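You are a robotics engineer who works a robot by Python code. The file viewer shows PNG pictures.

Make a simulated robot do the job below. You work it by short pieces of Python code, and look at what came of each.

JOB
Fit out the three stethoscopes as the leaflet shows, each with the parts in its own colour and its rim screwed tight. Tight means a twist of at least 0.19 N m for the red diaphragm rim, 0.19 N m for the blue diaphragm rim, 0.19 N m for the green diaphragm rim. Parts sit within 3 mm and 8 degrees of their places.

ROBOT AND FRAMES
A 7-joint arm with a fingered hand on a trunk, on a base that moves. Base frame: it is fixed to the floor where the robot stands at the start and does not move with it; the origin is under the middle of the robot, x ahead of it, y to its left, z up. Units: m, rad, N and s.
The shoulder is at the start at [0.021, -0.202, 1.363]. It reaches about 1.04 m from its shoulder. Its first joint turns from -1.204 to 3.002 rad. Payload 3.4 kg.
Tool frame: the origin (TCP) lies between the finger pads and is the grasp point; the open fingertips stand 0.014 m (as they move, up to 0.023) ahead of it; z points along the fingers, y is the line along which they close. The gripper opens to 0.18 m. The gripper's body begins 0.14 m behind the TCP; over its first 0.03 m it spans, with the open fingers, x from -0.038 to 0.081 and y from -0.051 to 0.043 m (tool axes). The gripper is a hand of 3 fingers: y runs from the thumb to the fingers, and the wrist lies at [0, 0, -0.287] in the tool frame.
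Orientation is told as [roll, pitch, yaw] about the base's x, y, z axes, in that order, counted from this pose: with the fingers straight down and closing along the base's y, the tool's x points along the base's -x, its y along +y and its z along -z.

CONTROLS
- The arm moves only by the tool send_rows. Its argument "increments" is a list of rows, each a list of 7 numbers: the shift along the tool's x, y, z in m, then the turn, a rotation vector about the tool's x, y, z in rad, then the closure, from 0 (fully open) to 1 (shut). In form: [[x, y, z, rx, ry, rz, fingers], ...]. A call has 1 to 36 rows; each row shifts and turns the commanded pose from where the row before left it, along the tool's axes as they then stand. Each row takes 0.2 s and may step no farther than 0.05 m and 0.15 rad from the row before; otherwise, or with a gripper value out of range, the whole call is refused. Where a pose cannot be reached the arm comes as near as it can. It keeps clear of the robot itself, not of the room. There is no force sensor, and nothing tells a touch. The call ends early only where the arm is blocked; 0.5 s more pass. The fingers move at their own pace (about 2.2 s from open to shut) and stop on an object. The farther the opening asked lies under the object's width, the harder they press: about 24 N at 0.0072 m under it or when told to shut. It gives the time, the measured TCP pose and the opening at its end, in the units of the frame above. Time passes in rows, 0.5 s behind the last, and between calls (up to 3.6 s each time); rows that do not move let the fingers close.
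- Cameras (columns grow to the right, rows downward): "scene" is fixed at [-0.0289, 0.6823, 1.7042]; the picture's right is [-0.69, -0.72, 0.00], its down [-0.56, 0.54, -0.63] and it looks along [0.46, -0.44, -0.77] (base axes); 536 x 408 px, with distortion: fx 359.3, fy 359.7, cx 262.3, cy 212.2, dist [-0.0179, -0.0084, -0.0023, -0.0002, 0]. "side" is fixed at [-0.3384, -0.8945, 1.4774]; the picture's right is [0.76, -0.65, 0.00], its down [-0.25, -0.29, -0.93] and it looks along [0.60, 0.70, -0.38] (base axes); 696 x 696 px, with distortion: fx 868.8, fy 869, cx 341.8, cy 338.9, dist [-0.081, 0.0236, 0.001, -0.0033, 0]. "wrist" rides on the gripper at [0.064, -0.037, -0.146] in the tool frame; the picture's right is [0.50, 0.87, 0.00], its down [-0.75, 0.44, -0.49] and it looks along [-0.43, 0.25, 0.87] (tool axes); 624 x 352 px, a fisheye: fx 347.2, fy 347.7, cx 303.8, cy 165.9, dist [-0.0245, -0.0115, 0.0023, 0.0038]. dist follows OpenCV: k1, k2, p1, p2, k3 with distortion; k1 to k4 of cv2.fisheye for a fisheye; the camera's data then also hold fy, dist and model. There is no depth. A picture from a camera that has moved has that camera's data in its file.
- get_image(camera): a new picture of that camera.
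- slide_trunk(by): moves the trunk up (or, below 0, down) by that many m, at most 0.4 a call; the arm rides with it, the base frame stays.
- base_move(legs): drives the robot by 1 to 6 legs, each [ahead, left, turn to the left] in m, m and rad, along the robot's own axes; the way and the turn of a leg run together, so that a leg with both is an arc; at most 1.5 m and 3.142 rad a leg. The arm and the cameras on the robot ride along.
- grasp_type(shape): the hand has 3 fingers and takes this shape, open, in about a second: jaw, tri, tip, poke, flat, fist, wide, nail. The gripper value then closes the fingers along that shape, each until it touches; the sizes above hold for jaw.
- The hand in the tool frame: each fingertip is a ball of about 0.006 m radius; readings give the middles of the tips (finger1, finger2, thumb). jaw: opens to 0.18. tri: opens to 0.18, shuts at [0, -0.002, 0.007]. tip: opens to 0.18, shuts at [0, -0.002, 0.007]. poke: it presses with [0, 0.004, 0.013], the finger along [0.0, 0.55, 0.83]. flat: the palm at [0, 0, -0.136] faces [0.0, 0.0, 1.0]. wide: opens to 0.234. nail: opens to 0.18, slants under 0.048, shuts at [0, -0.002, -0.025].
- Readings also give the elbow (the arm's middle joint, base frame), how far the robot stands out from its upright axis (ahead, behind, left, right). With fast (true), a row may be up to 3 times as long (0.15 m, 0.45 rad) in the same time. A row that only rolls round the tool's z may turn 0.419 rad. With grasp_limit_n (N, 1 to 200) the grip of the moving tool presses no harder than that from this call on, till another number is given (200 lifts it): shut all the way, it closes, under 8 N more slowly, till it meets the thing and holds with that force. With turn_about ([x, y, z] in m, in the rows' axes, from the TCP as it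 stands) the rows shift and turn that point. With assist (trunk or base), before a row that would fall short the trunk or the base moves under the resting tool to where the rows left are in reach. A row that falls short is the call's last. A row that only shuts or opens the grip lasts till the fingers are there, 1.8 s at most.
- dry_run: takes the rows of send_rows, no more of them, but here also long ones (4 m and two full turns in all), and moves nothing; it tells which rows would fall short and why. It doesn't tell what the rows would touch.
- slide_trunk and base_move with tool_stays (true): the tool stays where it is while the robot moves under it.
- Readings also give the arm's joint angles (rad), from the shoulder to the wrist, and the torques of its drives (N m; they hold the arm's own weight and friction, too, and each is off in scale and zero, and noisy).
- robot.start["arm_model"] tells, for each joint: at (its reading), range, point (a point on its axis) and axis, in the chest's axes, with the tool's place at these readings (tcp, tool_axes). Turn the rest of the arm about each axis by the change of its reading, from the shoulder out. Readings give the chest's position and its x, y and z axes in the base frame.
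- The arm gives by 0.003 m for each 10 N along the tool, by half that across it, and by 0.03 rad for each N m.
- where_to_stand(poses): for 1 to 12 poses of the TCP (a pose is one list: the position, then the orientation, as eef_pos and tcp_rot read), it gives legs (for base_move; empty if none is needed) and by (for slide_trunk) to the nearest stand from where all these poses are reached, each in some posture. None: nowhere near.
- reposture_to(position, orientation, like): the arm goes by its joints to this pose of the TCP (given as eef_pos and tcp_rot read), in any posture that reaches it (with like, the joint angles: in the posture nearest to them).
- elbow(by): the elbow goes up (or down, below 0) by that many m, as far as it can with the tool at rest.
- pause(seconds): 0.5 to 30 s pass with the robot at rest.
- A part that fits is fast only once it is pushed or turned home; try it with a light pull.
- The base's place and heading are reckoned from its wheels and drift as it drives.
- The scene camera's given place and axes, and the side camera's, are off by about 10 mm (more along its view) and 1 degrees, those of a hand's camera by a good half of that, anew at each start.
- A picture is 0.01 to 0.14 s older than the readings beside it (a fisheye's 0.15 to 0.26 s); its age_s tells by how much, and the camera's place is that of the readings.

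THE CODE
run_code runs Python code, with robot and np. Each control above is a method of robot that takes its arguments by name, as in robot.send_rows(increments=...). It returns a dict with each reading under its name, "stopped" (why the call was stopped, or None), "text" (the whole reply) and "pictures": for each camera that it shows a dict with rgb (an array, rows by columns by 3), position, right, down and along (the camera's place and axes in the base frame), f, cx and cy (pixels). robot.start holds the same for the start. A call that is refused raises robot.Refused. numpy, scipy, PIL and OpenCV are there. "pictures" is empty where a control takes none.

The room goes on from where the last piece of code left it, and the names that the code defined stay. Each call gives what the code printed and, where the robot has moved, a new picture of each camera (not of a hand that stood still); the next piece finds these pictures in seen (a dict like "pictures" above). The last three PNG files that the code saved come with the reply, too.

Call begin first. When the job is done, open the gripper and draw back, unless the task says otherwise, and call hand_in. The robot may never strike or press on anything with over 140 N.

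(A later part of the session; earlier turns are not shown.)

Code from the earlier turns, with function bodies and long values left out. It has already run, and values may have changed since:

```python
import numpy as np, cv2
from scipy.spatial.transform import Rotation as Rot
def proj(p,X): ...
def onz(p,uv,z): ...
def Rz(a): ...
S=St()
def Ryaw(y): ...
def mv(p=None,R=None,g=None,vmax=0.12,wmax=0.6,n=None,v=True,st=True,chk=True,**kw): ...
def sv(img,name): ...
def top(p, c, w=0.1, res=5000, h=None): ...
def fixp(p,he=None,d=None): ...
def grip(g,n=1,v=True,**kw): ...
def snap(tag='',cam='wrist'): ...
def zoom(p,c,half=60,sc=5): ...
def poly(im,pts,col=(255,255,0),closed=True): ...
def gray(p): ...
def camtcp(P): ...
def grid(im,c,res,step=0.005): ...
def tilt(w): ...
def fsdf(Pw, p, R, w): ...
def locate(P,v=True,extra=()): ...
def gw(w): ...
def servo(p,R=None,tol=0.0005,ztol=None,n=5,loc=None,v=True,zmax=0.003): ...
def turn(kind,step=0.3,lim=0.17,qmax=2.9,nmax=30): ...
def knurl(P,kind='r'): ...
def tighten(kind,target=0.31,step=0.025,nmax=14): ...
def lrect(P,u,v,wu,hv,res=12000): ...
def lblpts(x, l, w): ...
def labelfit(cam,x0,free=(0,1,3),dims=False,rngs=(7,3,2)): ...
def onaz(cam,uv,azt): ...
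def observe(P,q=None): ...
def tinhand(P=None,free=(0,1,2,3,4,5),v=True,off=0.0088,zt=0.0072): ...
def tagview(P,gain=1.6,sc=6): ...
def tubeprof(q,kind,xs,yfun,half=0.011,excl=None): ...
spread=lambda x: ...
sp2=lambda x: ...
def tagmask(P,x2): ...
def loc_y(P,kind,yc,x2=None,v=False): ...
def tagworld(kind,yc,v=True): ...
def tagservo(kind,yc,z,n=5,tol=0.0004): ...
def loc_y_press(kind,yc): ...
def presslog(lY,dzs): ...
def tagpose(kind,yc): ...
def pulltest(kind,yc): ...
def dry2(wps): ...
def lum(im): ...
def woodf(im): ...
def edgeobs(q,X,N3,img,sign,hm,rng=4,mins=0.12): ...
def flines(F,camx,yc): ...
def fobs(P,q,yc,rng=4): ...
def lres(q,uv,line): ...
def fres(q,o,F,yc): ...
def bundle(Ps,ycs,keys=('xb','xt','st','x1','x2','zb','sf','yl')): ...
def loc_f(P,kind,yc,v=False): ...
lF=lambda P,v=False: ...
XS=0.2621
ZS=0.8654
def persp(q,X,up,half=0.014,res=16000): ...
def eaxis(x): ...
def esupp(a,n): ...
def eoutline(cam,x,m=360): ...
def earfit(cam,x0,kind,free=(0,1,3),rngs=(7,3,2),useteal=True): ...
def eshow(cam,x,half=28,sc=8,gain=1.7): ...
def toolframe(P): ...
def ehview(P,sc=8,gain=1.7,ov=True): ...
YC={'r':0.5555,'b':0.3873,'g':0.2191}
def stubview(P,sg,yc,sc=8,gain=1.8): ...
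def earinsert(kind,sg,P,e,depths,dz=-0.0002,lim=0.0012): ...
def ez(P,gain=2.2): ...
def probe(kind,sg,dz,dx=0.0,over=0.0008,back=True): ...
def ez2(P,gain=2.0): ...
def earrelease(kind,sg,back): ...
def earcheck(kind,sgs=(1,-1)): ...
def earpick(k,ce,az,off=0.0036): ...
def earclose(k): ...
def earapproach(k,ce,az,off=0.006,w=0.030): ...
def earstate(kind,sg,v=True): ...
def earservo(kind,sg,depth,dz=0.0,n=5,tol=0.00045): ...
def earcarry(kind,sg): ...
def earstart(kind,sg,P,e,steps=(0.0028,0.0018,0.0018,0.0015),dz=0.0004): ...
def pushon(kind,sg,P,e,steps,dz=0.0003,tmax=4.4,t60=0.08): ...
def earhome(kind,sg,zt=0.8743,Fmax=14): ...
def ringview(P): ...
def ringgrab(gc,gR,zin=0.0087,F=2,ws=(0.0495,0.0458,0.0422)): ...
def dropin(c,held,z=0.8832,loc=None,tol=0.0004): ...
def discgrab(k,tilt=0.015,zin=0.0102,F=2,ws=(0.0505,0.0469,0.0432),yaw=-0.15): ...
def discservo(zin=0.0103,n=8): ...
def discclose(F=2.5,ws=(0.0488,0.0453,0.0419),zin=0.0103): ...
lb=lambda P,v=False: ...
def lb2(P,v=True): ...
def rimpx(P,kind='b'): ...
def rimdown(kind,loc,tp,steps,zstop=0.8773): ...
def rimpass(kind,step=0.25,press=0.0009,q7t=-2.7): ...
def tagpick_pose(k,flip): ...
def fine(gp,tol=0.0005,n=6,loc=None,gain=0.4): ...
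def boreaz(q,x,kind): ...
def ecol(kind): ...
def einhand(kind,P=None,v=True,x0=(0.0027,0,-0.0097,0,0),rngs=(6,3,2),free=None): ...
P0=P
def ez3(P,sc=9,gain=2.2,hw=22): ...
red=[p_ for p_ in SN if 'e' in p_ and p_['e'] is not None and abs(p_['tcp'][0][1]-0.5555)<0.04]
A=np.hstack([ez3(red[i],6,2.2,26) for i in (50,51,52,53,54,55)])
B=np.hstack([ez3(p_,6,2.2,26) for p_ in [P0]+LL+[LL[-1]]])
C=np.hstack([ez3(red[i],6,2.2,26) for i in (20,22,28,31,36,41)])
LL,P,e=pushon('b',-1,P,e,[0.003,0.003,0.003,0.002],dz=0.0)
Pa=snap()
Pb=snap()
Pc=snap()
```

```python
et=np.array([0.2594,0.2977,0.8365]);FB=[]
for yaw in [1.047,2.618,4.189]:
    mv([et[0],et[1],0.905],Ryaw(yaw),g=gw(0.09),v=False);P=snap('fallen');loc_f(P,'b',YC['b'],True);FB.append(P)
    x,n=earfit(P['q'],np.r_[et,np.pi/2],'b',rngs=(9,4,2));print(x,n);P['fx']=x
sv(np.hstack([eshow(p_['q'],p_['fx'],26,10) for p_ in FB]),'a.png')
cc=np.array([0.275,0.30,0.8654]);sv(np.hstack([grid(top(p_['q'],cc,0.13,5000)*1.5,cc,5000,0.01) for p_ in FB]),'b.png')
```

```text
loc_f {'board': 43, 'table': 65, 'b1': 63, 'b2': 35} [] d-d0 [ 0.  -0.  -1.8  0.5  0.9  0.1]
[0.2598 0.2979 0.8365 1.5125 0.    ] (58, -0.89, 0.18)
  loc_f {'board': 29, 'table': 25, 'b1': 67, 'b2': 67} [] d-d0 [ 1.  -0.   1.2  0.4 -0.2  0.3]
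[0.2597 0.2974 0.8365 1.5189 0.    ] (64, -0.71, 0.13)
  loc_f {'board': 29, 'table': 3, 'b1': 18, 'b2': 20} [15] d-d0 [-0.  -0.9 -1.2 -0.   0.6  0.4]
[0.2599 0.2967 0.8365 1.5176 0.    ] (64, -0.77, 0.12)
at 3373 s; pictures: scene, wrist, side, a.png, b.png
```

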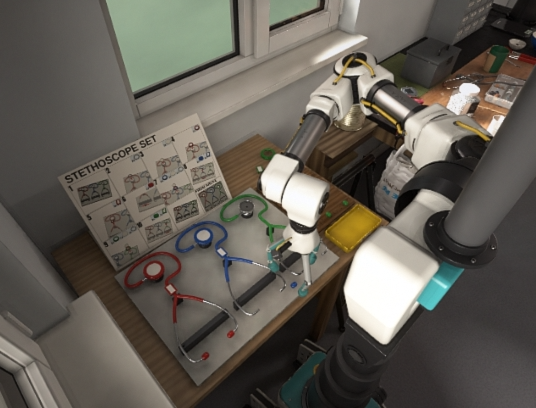

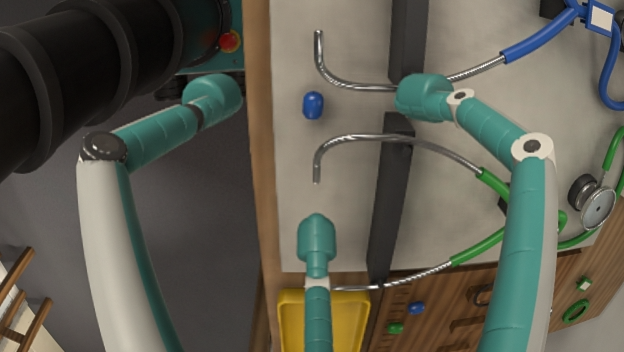

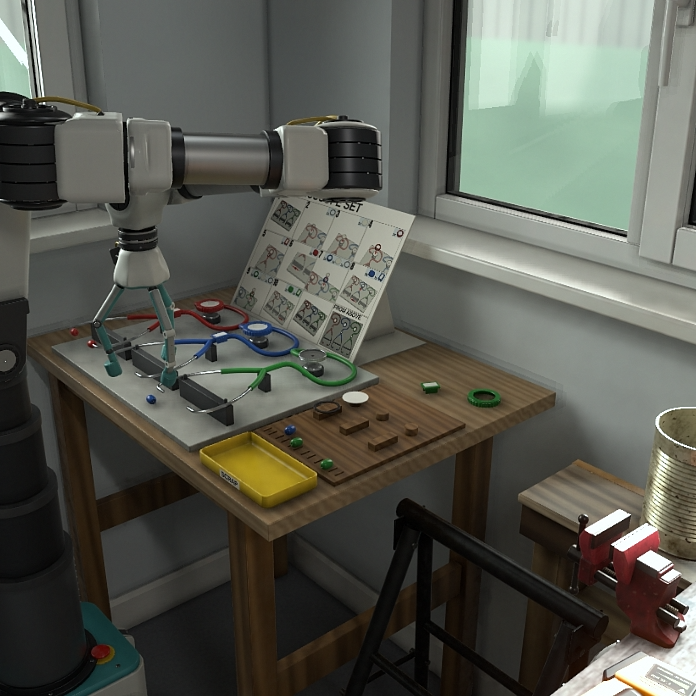

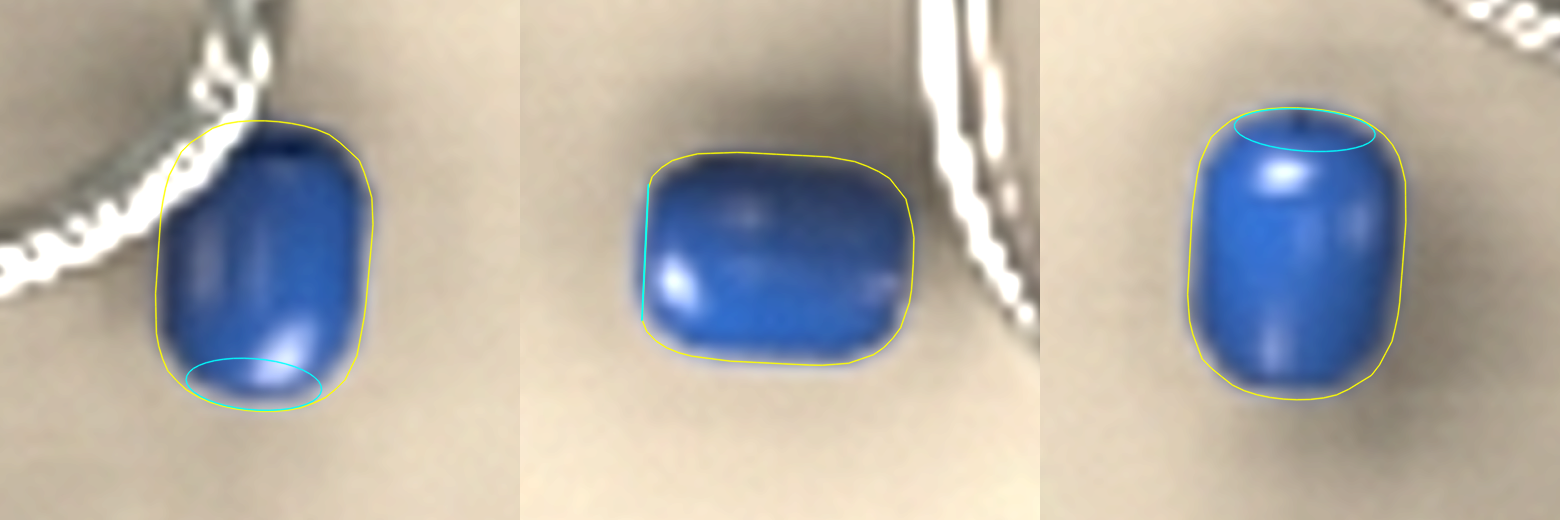

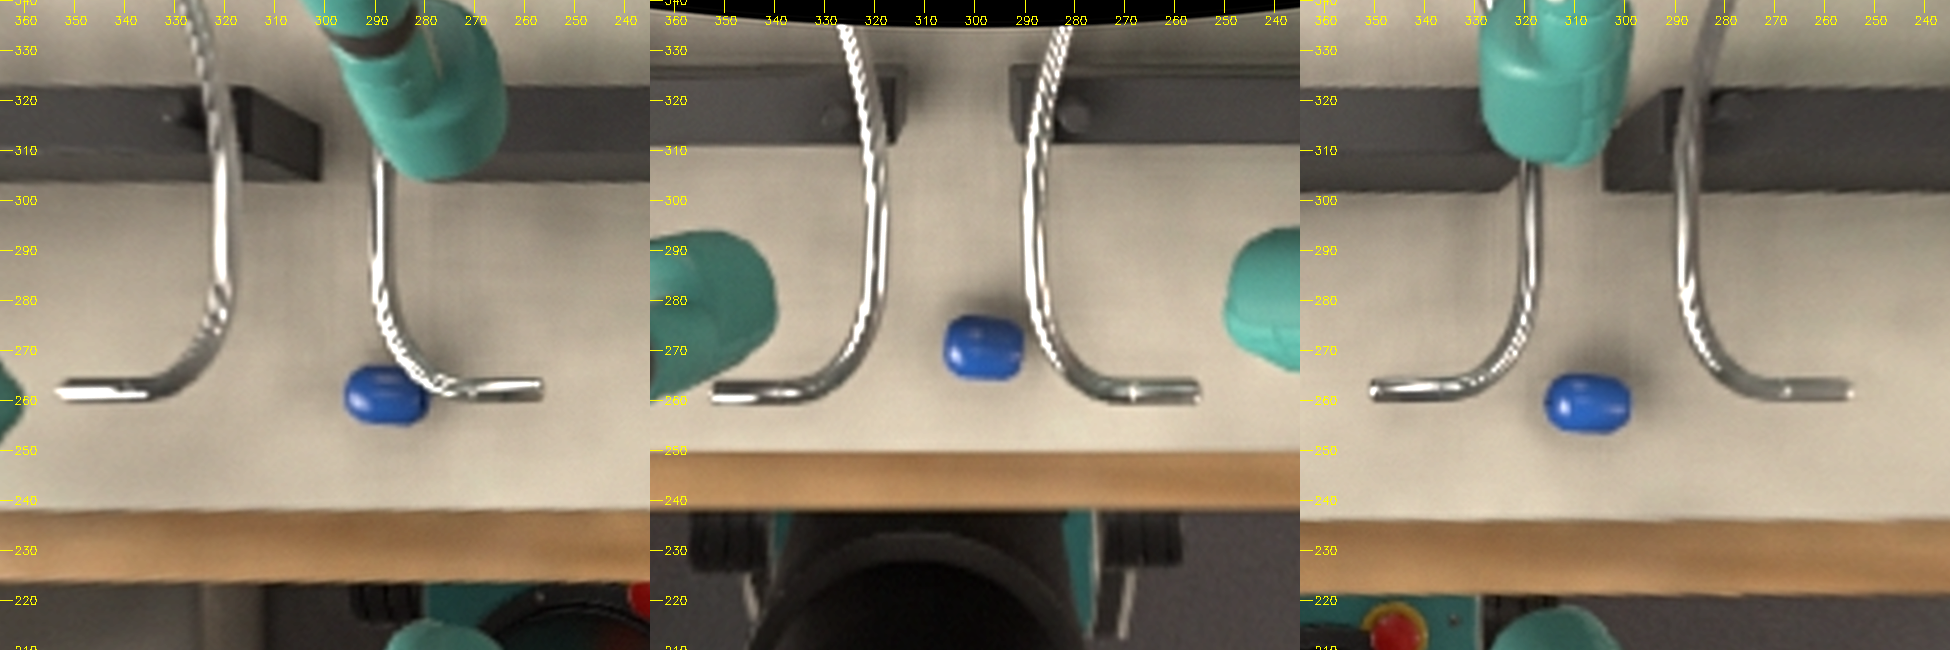

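```python
def tubepts(yc,sg):
    L=[np.c_[np.full(16,XS),np.linspace(0.0363,0.0500,16)]]
    t=np.linspace(0,np.pi/2,30);L.append(np.c_[XS+0.021*(1-np.cos(t)),0.050+0.0187*np.sin(t)])
    L.append(np.c_[np.linspace(XS+0.021,0.312,30),np.full(30,0.0687)]);L.append(np.c_[np.linspace(0.312,0.335,20),np.linspace(0.0687,0.0628,20)])
    A=np.concatenate(L);return np.c_[A[:,0],yc+sg*A[:,1],np.full(len(A),ZS)]
TB=np.r_[tubepts(YC['g'],1),tubepts(YC['b'],-1)]
ims=[]
for p_ in FB:
    im,f=zoom(p_,proj(p_['q'],np.array([0.275,0.303,ZS])),65,5);im=np.clip(im*1.4,0,255).astype(np.uint8)
    for T_ in (TB[:96],TB[96:]): poly(im,f(proj(p_['q'],T_)),(255,0,0),False)
    ims.append(im)
sv(np.hstack(ims),'a.png')
et=np.array([0.2598,0.2975,0.8365])
th,s_=np.meshgrid(np.linspace(0,2*np.pi,24),np.linspace(-0.009,0.009,13));rr=0.007*np.sqrt(1-0.57*np.abs(s_/0.009)**3)
ET=np.c_[(rr*np.cos(th)).ravel(),s_.ravel(),(rr*np.sin(th)).ravel()]+et
Rf=Ryaw(np.pi/2)
for z in [0.880,0.875,0.870,0.865,0.860,0.857,0.854,0.851,0.848,0.8455]:
    best=[]
    for w in [0.026,0.030]:
        b=max((min(fsdf(TB,np.array([x_,y_,z]),Rf,w).min()-0.0024,fsdf(ET,np.array([x_,y_,z]),Rf,w).min()),x_,y_) for x_ in np.arange(0.244,0.262,0.001) for y_ in np.arange(0.298,0.307,0.001))
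        best.append(np.round(np.array(b)*1000,1))
    print(z,best, [round(1000*(fsdf(TB,np.array([0.2565,0.3032,z]),Rf,0.030).min()-0.0024),1),round(1000*fsdf(ET,np.array([0.2565,0.3032,z]),Rf,0.030).min(),1)])
```

```text
0.88 [array([  5.6, 244. , 303. ]), array([  5.1, 244. , 303. ])] [3.9, 26.7]
0.875 [array([  3.9, 244. , 303. ]), array([  3.4, 244. , 303. ])] [2.0, 22.5]
0.87 [array([  3.1, 244. , 303. ]), array([  2.6, 244. , 303. ])] [1.6, 18.3]
0.865 [array([  2.4, 244. , 303. ]), array([  2.1, 244. , 303. ])] [1.6, 14.1]
0.86 [array([  1.9, 244. , 303. ]), array([  1.7, 244. , 303. ])] [1.6, 10.4]
0.857 [array([  1.5, 246. , 303. ]), array([  1.5, 244. , 303. ])] [1.6, 8.4]
0.854 [array([  1.6, 262. , 303. ]), array([  1.5, 262. , 303. ])] [1.7, 6.5]
0.851 [array([  2.7, 257. , 303. ]), array([  2.6, 253. , 303. ])] [2.8, 5.1]
0.848 [array([  3.2, 257. , 300. ]), array([  4.3, 256. , 303. ])] [4.3, 4.1]
0.8455 [array([  3.3, 257. , 300. ]), array([  4.5, 256. , 302. ])] [5.8, 3.6]
at 3373 s; pictures: a.png
```

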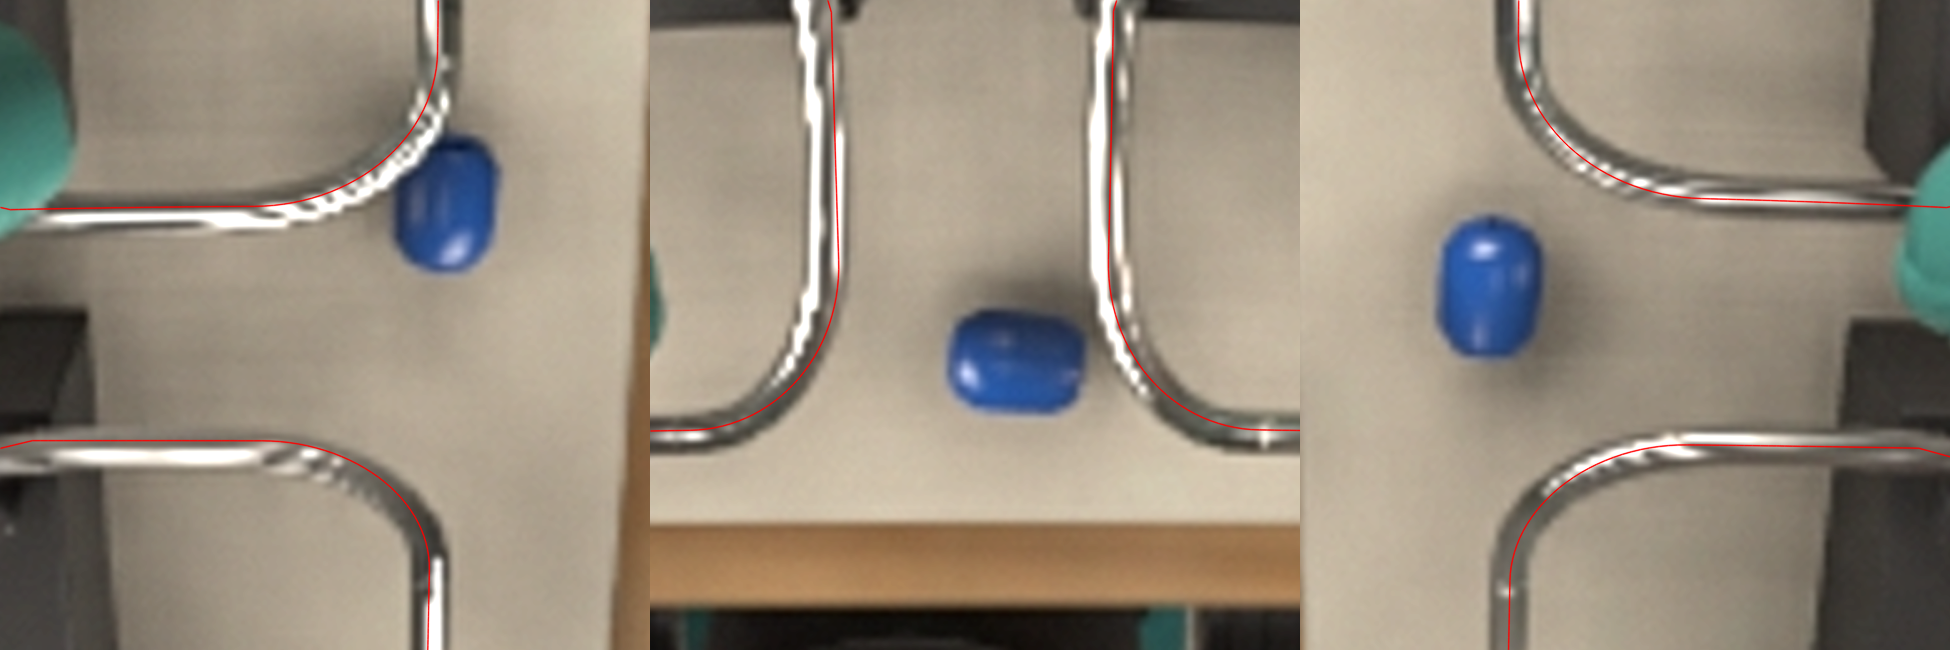

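```python
def loc_e(P,v=False):
    loc_f(P,'b',YC['b']);x,n=earfit(P['q'],np.r_[et,-1.62],'b',free=(0,1),rngs=(7,3,2))
    if x is not None:
        d=P['d'].copy();d[:2]+=(et-x[:3])[:2]*[0.5,1]
        if v: print('  tip corr',np.round((et-x[:3])*1000,2),n)
        pt,Rt=camtcp(P);P['d']=d;P['q']=fixp(P,d=d);P['tcp']=(pt+d[:3],Rot.from_rotvec(d[3:]).as_matrix()@Rt)
    return P['tcp']
TB[:,1]+=0.0006
def tbview(P,sc=5):
    im,f=zoom(P,(305,125),75,sc);im=np.clip(im*1.4,0,255).astype(np.uint8)
    for T_ in (TB[:96],TB[96:]): poly(im,f(proj(P['q'],T_)),(255,0,0),False)
    return im
mv([0.2555,0.305,0.905],Rf,g=gw(0.031),v=False);mv([0.2555,0.305,0.892],vmax=0.03,v=False)
fp=np.array([0.256,0.3038,0.8835])
P=servo(fp,Rf,tol=0.0006,ztol=0.001,n=4,loc=loc_e,zmax=0.006);loc_e(P,True);print(P['tcp'][0],S.r['joint torques'],S.r['gripper_width']);sv(tbview(P,6),'a.png')
```

```text
servo err mm [-1.34  2.41 -5.32] mrad [-6.9 -1.8 -6.9]
  servo err mm [-0.5  -0.45 -0.63] mrad [6.5 0.6 1.8]
  servo err mm [ 0.11 -0.71  0.34] mrad [6.4 2.4 1.7]
  servo err mm [ 0.12  0.2  -0.06] mrad [5.8 1.2 1.8]
  tip corr [ 0.23 -0.19  0.  ] (49, -0.78, 0.13)
[0.2559 0.3036 0.8836] [16.26, 0.12, 7.82, 2.49, 0.68, 0.07, 0.04] 0.0306
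at 3399 s; pictures: scene, wrist, side, a.png
```

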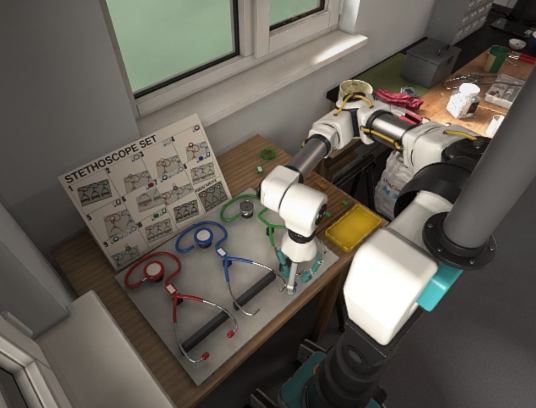

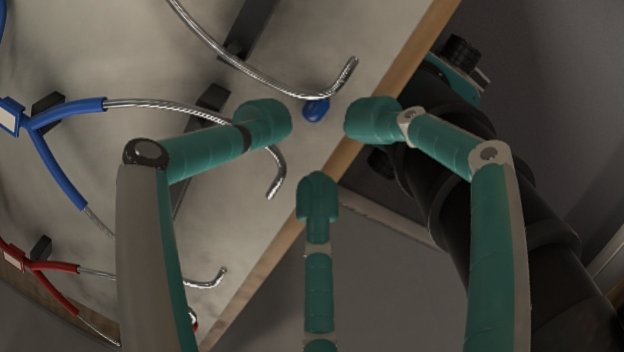

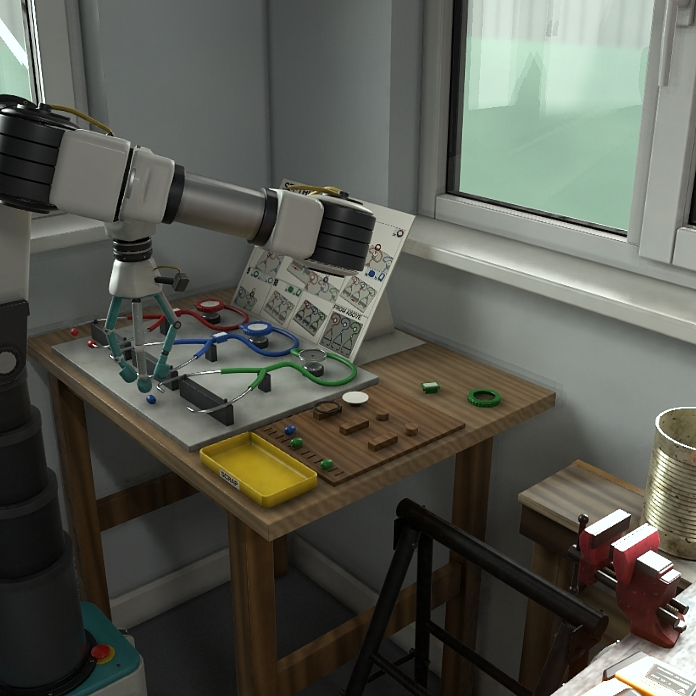

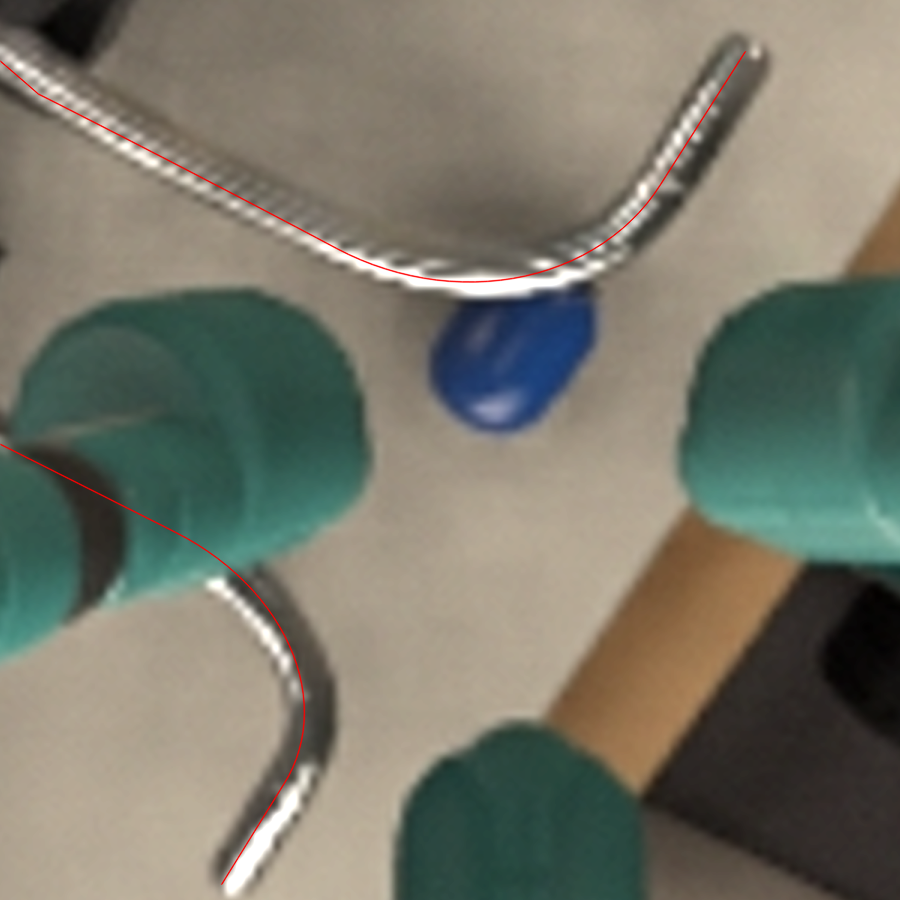

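```python
t0=np.array(S.r['joint torques']);LL=[]
for z in [0.878,0.873,0.868,0.862,0.856,0.851,0.8475]:
    e=np.r_[fp[:2],z]-P['tcp'][0];e[:2]*=0.6
    mv(S.p+e,n=4,v=False);P=snap();pt,Rt=loc_e(P);LL.append(P);dt=np.array(S.r['joint torques'])-t0
    print(np.round(pt,4),'dt',np.round(dt,1),'thumb',S.r['fingertips'][2],'clr %.1f'%(1000*(fsdf(TB,pt,Rt,0.0306).min()-0.0024)))
    if abs(dt[0])>2.0 or np.hypot(dt[4],dt[5])>0.6: print('touch');break
sv(np.hstack([tbview(p_,3) for p_ in LL[1::2]+[LL[-1]]]),'a.png')
```

```text
[0.2559 0.3036 0.8787] dt [ 0.2  0.  -0.   0.3 -0.   0.   0. ] thumb [-0.0003, -0.022, 0.0063] clr 3.1
[0.2559 0.3045 0.8723] dt [ 0.1  0.  -0.1  0.4 -0.   0.  -0. ] thumb [-0.0003, -0.022, 0.0063] clr 1.0
[0.2567 0.3036 0.8678] dt [ 0.1 -0.1 -0.1  0.7 -0.   0.1 -0. ] thumb [-0.0003, -0.022, 0.0063] clr 1.4
[0.2561 0.3035 0.8627] dt [ 0.2 -0.3 -0.1  0.7 -0.   0.1 -0. ] thumb [-0.0003, -0.022, 0.0063] clr 1.3
[0.2556 0.3032 0.8552] dt [ 0.1 -0.2 -0.4  0.9  0.1  0.  -0. ] thumb [-0.0003, -0.022, 0.0063] clr 1.0
[0.2555 0.3033 0.8514] dt [-0.  -0.5 -0.4  0.9 -0.   0.  -0.1] thumb [-0.0003, -0.022, 0.0063] clr 2.2
[0.2552 0.3036 0.8477] dt [-0.2 -0.3  0.   0.9  0.   0.  -0. ] thumb [-0.0003, -0.022, 0.0063] clr 4.2
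at 3424 s; pictures: scene, wrist, side, a.png
```

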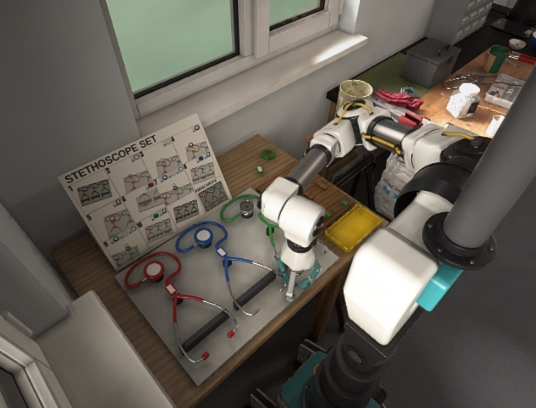

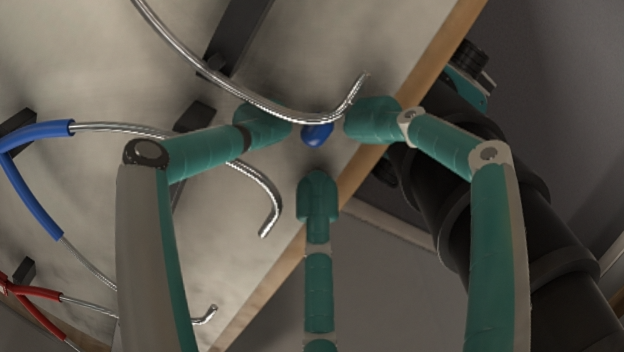

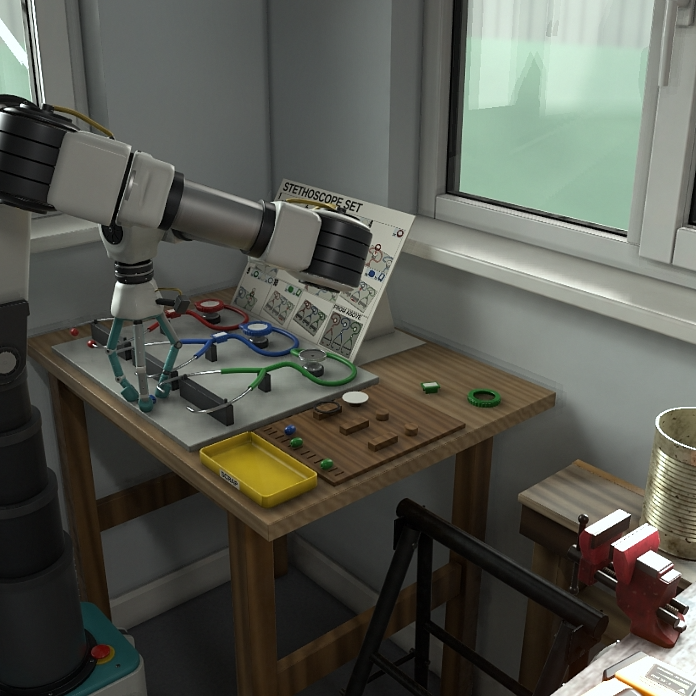

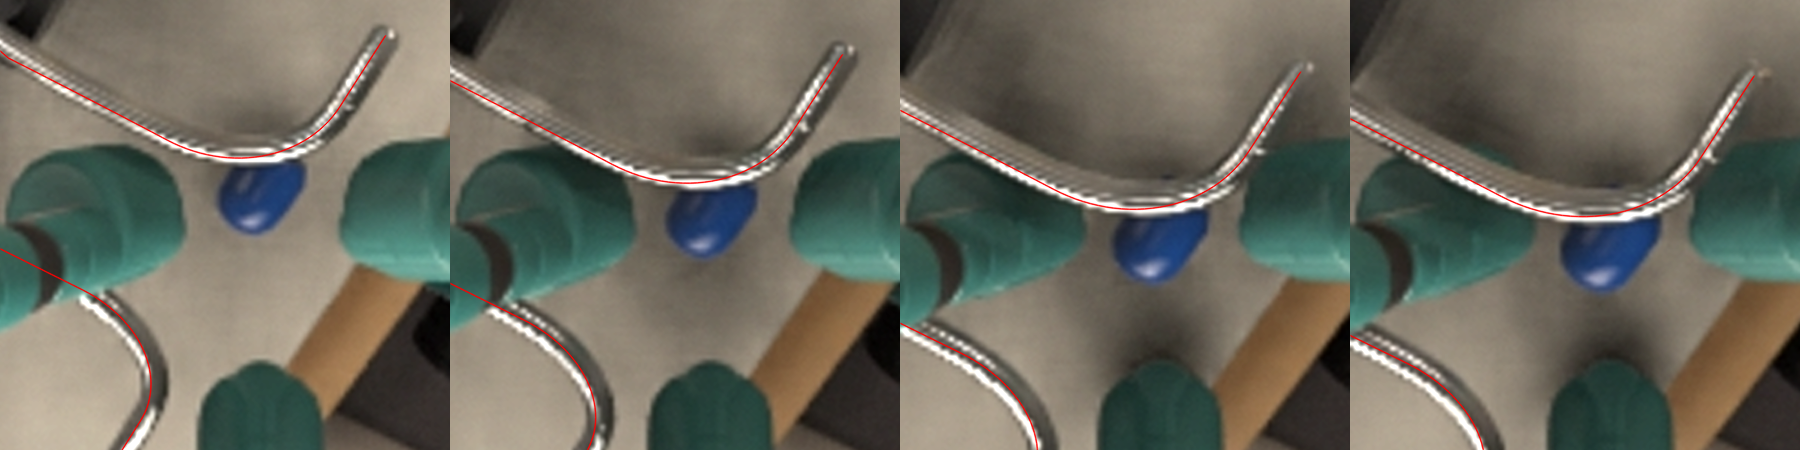

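```python
fp2=np.array([0.2578,0.3015,0.8459])
mv(S.p+(fp2-P['tcp'][0]),n=4,v=False);P=snap();loc_e(P);P=fine(fp2,tol=0.0007,n=3,loc=loc_e,gain=0.5);print(P['tcp'][0],S.r['joint torques'],'clr %.1f'%(1000*(fsdf(TB,*P['tcp'],0.0306).min()-0.0024)))
LL=[P]
for w in [0.025,0.021,0.0175]:
    grip(gw(w),2,v=False,grasp_limit_n=3);P=snap();LL.append(P);print(w,S.r['gripper_width'],S.r['fingertips'],S.r['joint torques'])
sv(np.hstack([ez3(p_,7,2.0,32) for p_ in LL]),'a.png')
```

```text
[0.2584 0.3018 0.8462] [15.86, -0.26, 7.26, 3.2, 0.59, 0.17, -0.01] clr 4.5
0.025 0.0261 [[0.0158, 0.0095, 0.0072], [-0.0143, 0.0082, 0.007], [-0.0005, -0.0198, 0.0072]] [15.99, 0.56, 7.65, 3.09, 0.49, -0.05, 0.0]
0.021 0.0217 [[0.0146, 0.0084, 0.0074], [-0.0149, 0.0083, 0.0075], [-0.0001, -0.0169, 0.0077]] [15.95, -0.03, 7.35, 2.91, 0.54, 0.07, -0.04]
0.0175 0.0191 [[0.013, 0.0072, 0.0074], [-0.0114, 0.0065, 0.0074], [0.0005, -0.0149, 0.0063]] [15.93, 0.24, 7.38, 3.56, 0.62, 0.06, 0.03]
at 3433 s; pictures: scene, wrist, side, a.png
```

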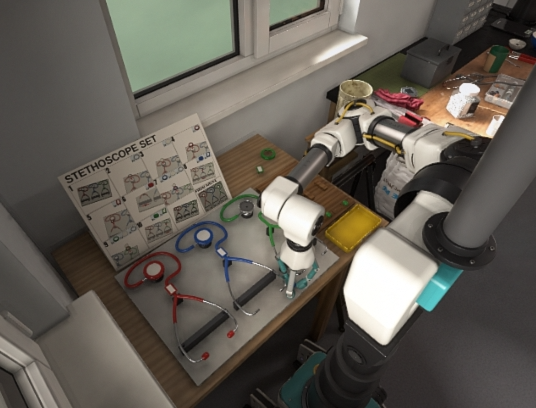

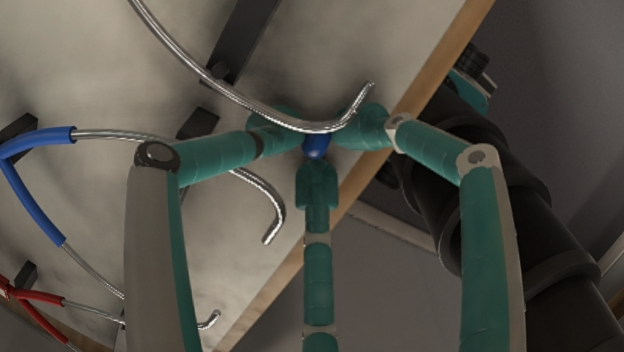

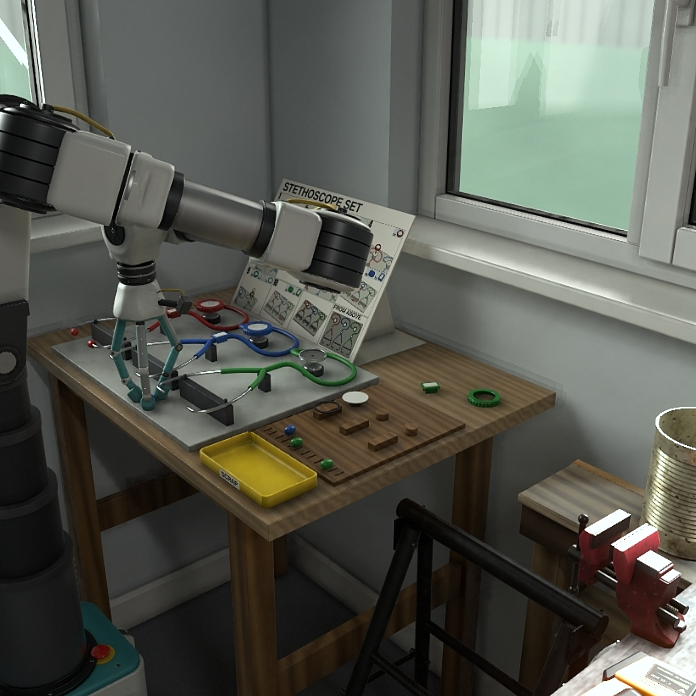

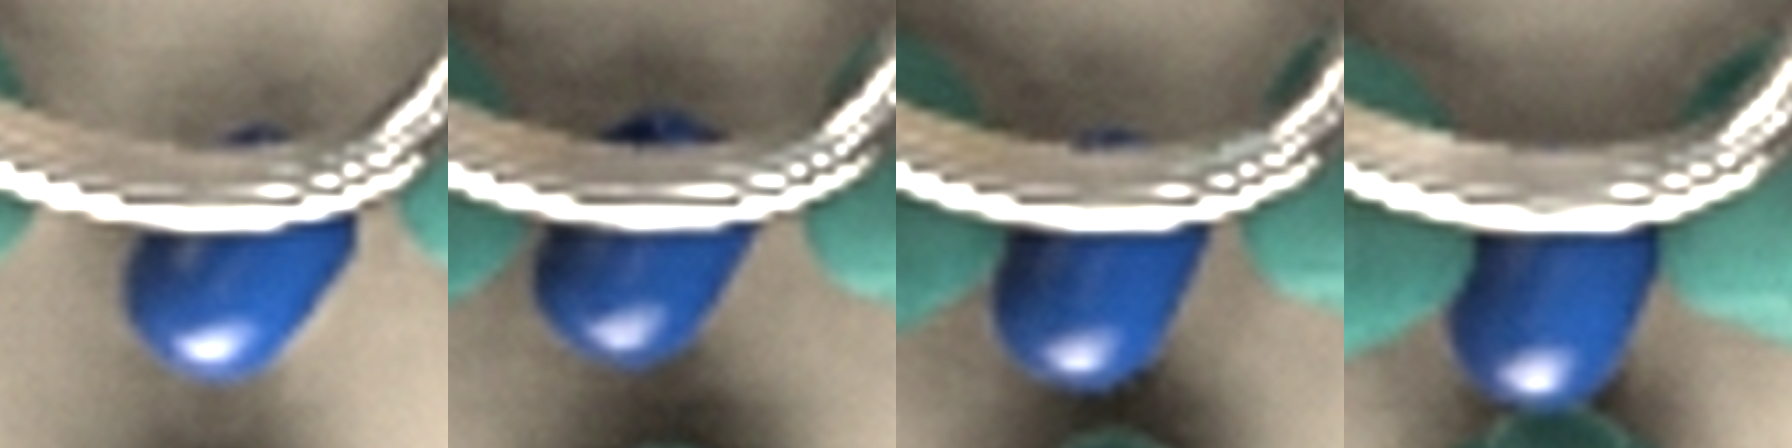

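```python
grip(gw(0.0126),2,v=False,grasp_limit_n=3);P=snap();LL=[P];print(S.r['gripper_width'],S.r['fingertips'],S.r['joint torques'])
mv(S.p+[-0.002,0.001,0.0035],n=5,v=False);P=snap();LL.append(P);print(loc_f(P,'b',YC['b'])[0],S.r['gripper_width'],S.r['joint torques'])
for z in [0.852,0.856,0.86,0.865,0.87,0.875]: print(z,[round(1000*(fsdf(TB,np.array([x_,0.3038,z]),Rf,0.0145).min()-0.0024),1) for x_ in (0.256,0.252,0.248,0.245)])
sv(np.hstack([ez3(p_,7,2.0,32) for p_ in LL]),'a.png')
```

```text
0.017 [[0.0119, 0.0073, 0.0069], [-0.0097, 0.0062, 0.0065], [-0.0003, -0.0137, 0.0062]] [15.85, 0.11, 7.48, 3.61, 0.69, 0.11, 0.0]
[0.256  0.3032 0.8492] 0.0171 [16.01, -0.19, 7.63, 3.17, 0.67, 0.12, 0.0]
0.852 [2.7, 2.9, 3.6, 4.2]
0.856 [1.6, 1.6, 2.0, 2.6]
0.86 [1.6, 1.7, 2.2, 2.8]
0.865 [1.7, 2.1, 2.8, 3.6]
0.87 [2.0, 2.6, 3.6, 4.5]
0.875 [2.5, 3.4, 4.6, 5.7]
at 3438 s; pictures: scene, wrist, side, a.png
```

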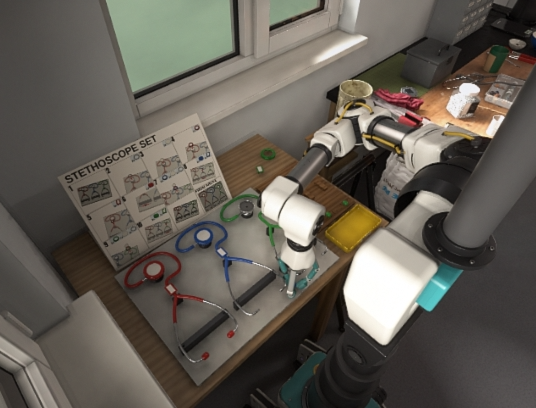

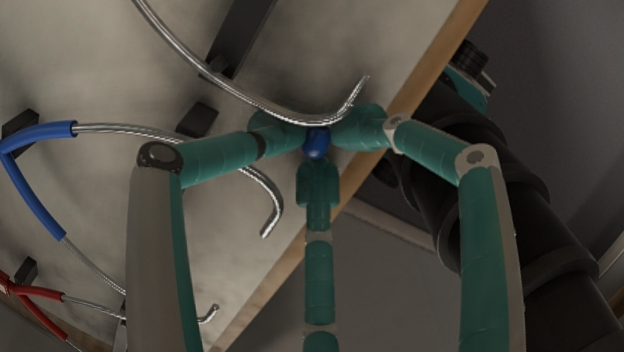

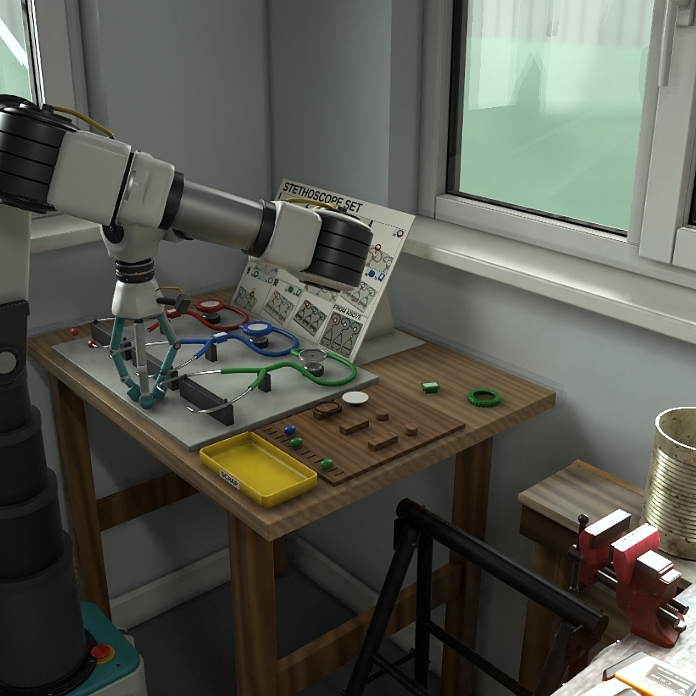

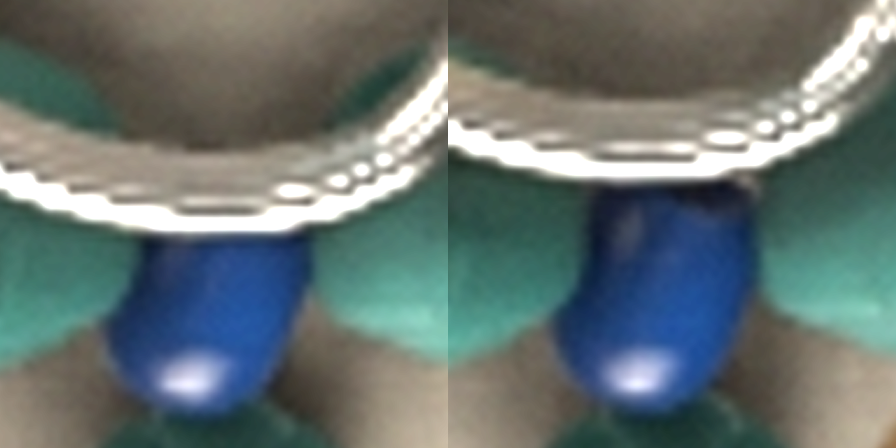

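```python
t0=np.array(S.r['joint torques']);lf=lambda P,v=False:loc_f(P,'b',YC['b'])
mv(S.p+[-0.007,0.0005,0.001],n=6,v=False);P=snap();print(lf(P)[0]);LL=[P]
for dz in [0.006,0.006,0.008,0.012]:
    mv(S.p+[0,0,dz],n=5,v=False);P=snap();pt,Rt=lf(P);LL.append(P);dt=np.array(S.r['joint torques'])-t0;print(np.round(pt,4),np.round(dt,1),S.r['gripper_width'])
    if abs(dt[0])>2.0 or np.hypot(dt[4],dt[5])>0.6: print('touch');break
else:
    mv(S.p+[0,0,0.012],vmax=0.04,v=False);mv([0.425,0.303,0.897],vmax=0.08,v=False);mv([0.425,0.303,0.862],vmax=0.04,v=False)
    P,x=einhand('b',x0=(0.002,0,-0.0097,-0.3,0),free=(0,1,3));LL.append(P);print(lf(P)[0],locate(P)[0])
sv(np.hstack([ez3(p_,5,2.0,32) for p_ in LL]),'a.png')
```

```text
[0.2493 0.3036 0.8502]
[0.2493 0.3038 0.8561] [ 0.1 -0.2  0.1  0.1  0.  -0.   0. ] 0.0171
[0.2489 0.3041 0.8625] [ 0.  -0.  -0.1  0.2  0.  -0.   0. ] 0.0168
[0.2479 0.3032 0.8709] [ 0.2 -0.   0.  -0.1 -0.  -0.  -0. ] 0.0173
[0.249  0.3038 0.8828] [ 0.2  0.   0.1 -0.1  0.   0.   0. ] 0.0168
ear in hand (array([ 2.28,  1.16, -9.7 ]), -0.349) (31, -0.64, 0.09) w 0.0176 [14.  11.4 13.7]
[0.4263 0.3056 0.8541] [0.4259 0.3019 0.8591]
at 3472 s; pictures: scene, wrist, side, a.png
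```

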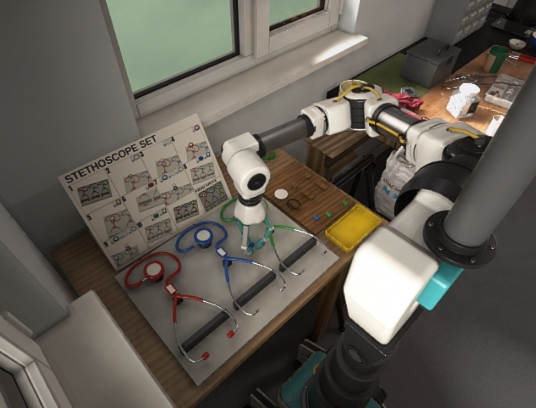

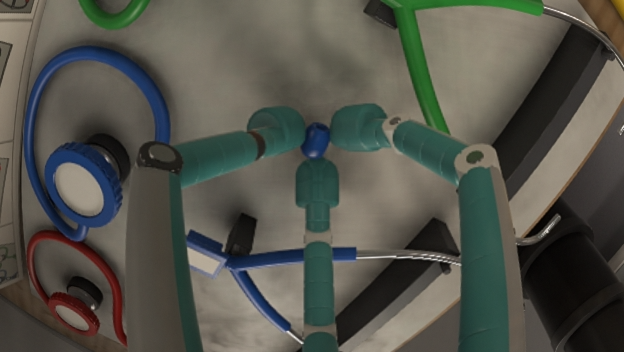

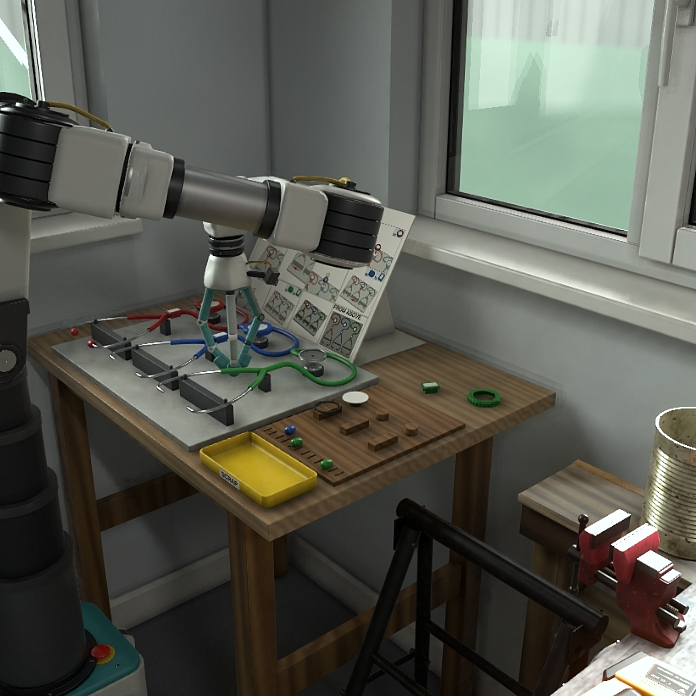

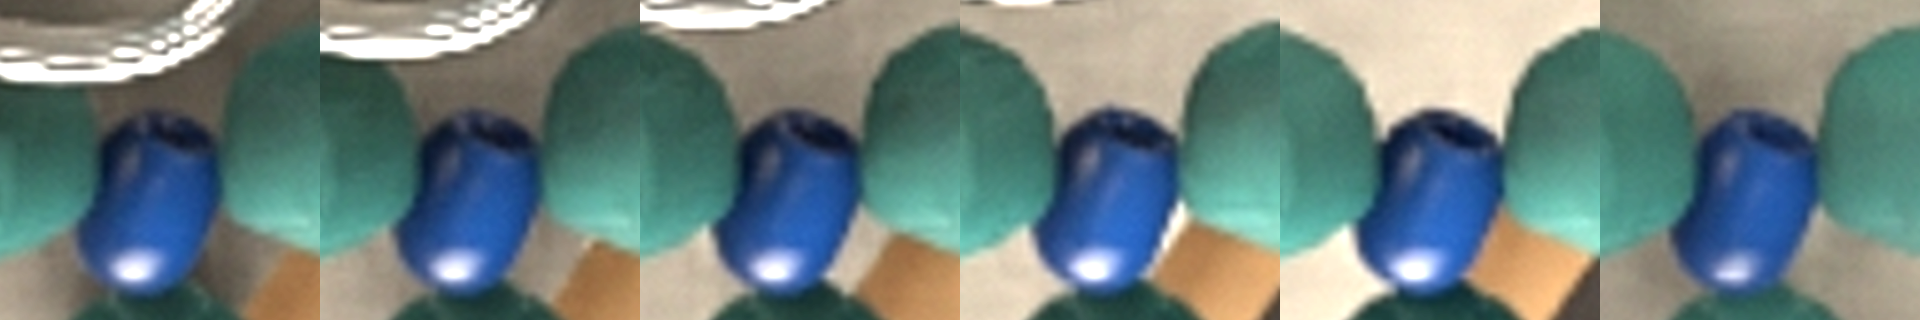

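```python
def touchdown(zexp,dz0=0.003,step=0.0007,n=8,thr=0.55):
    # lower till the elbow and shoulder torques drop
    mv(S.p-[0,0,max(0,S.r['eef_pos'][2]-zexp-dz0)],vmax=0.02,v=False)
    T0=[]
    for i in range(3): S.r=robot.pause(seconds=0.5);T0.append(S.r['joint torques'])
    t0=np.mean(T0,0)
    for i in range(n):
        mv(S.p-[0,0,step],n=3,v=False);dt=np.array(S.r['joint torques'])-t0;print('  cz %.4f'%S.p[2],'ez',S.r['eef_pos'][2],np.round(dt,2))
        if -(dt[0]+dt[2])/2>thr: return True
    return False
print(S.r['eef_pos'],touchdown(0.846))
P,x=einhand('b',x0=(0.002,0.001,-0.0097,-0.3,0),free=(0,1,3));sv(ehview(P),'a.png')
```

```text
cz 0.8518 ez 0.8486 [-0.16 -0.04  0.11  0.3  -0.03  0.08  0.01]
  cz 0.8511 ez 0.8482 [-0.23 -0.   -0.13  0.13  0.03  0.07  0.02]
  cz 0.8504 ez 0.8476 [ 0.02 -0.08 -0.21  0.12  0.    0.    0.04]
  cz 0.8497 ez 0.8456 [-0.14  0.07  0.11  0.18  0.02  0.07  0.05]
  cz 0.8490 ez 0.8457 [-0.55  0.63 -0.42 -0.16 -0.05  0.09  0.02]
  cz 0.8483 ez 0.8456 [-1.01  0.7  -1.19 -0.33 -0.22  0.15  0.04]
[0.4256, 0.3018, 0.8585] True
ear in hand (array([ 2.11,  0.7 , -9.7 ]), -0.303) (27, -0.49, 0.13) w 0.0173 [12.6 11.5 12.2]
at 3494 s; pictures: scene, wrist, side, a.png
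```

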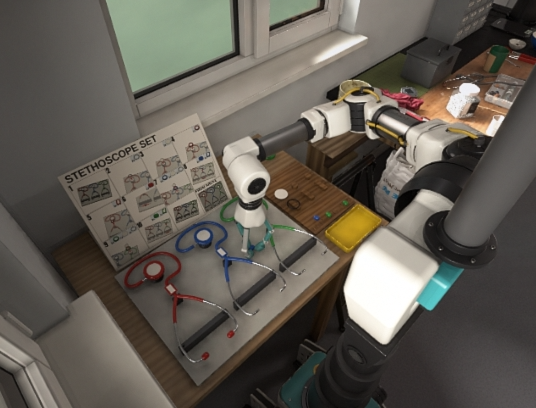

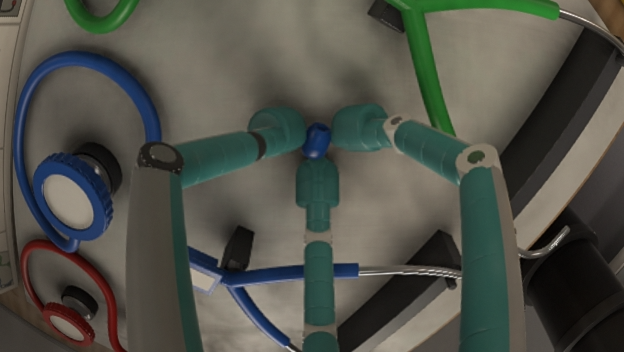

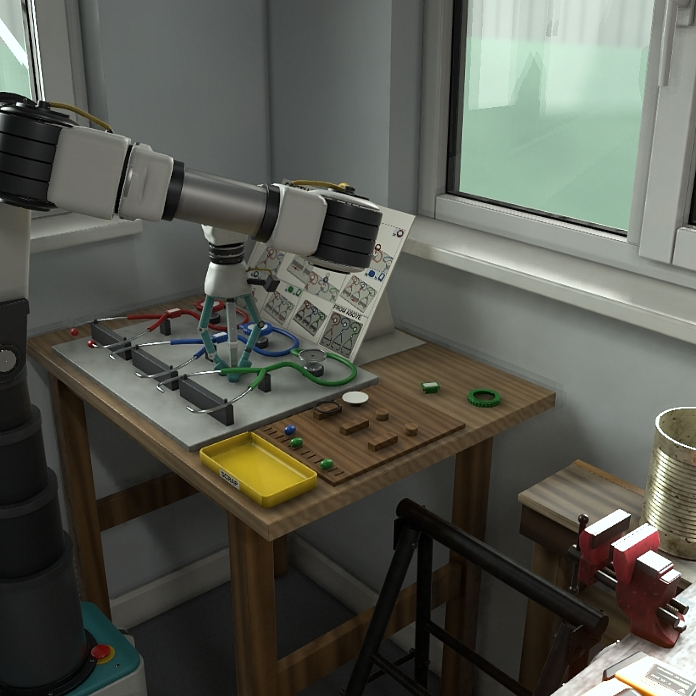

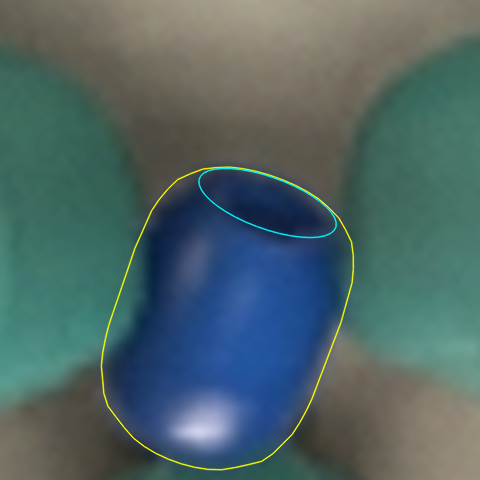

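```python
mv(S.p+[0,0,0.0012],n=3,v=False);grip(gw(0.024),2,v=False);P,x=einhand('b',x0=(0.002,0.001,-0.009,-0.3,0));LL=[P]
def earalign(kind,P,x,off=0.0034,n=4):
    LL=[]
    for i in range(n):
        M=toolframe(P)[1];d=S.R@M.T@np.array([x[0]-off,x[1],0])
        if np.linalg.norm(d)<0.0006 and abs(x[3])<0.06: break
        a=x[3]*(abs(x[3])>0.05);R=Rz(a)@S.R;cw=S.R@M.T@np.array([x[0],x[1],0]);d=cw-R@M.T@np.array([off,0,0])
        mv(S.p+d*(1 if i==0 else 0.6),R,vmax=0.02,v=False);P,x=einhand(kind,x0=(off,0,-0.0095,0,0));LL.append(P)
    return LL,P,x
mv(S.p+[0,0,0.001],n=3,v=False)
L2,P,x=earalign('b',P,x);LL+=L2
sv(np.hstack([ehview(p_,6) for p_ in LL]),'a.png')
```

```text
ear in hand (array([ 2.66,  1.16, -9.  ]), -0.273) (63, -0.5, 0.17) w 0.0247 [17.5 16.1 17.9]
ear in hand (array([ 3.94,  0.44, -9.5 ]), -0.029) (64, -0.58, 0.2) w 0.0247 [17.5 18.2 17.9]
ear in hand (array([ 3.87,  0.48, -9.5 ]), -0.038) (64, -0.56, 0.13) w 0.0247 [17.5 18.2 17.9]
ear in hand (array([ 3.4 ,  0.11, -9.5 ]), -0.022) (64, -0.51, 0.19) w 0.0247 [17.5 18.2 17.9]
at 3508 s; pictures: scene, wrist, side, a.png
```

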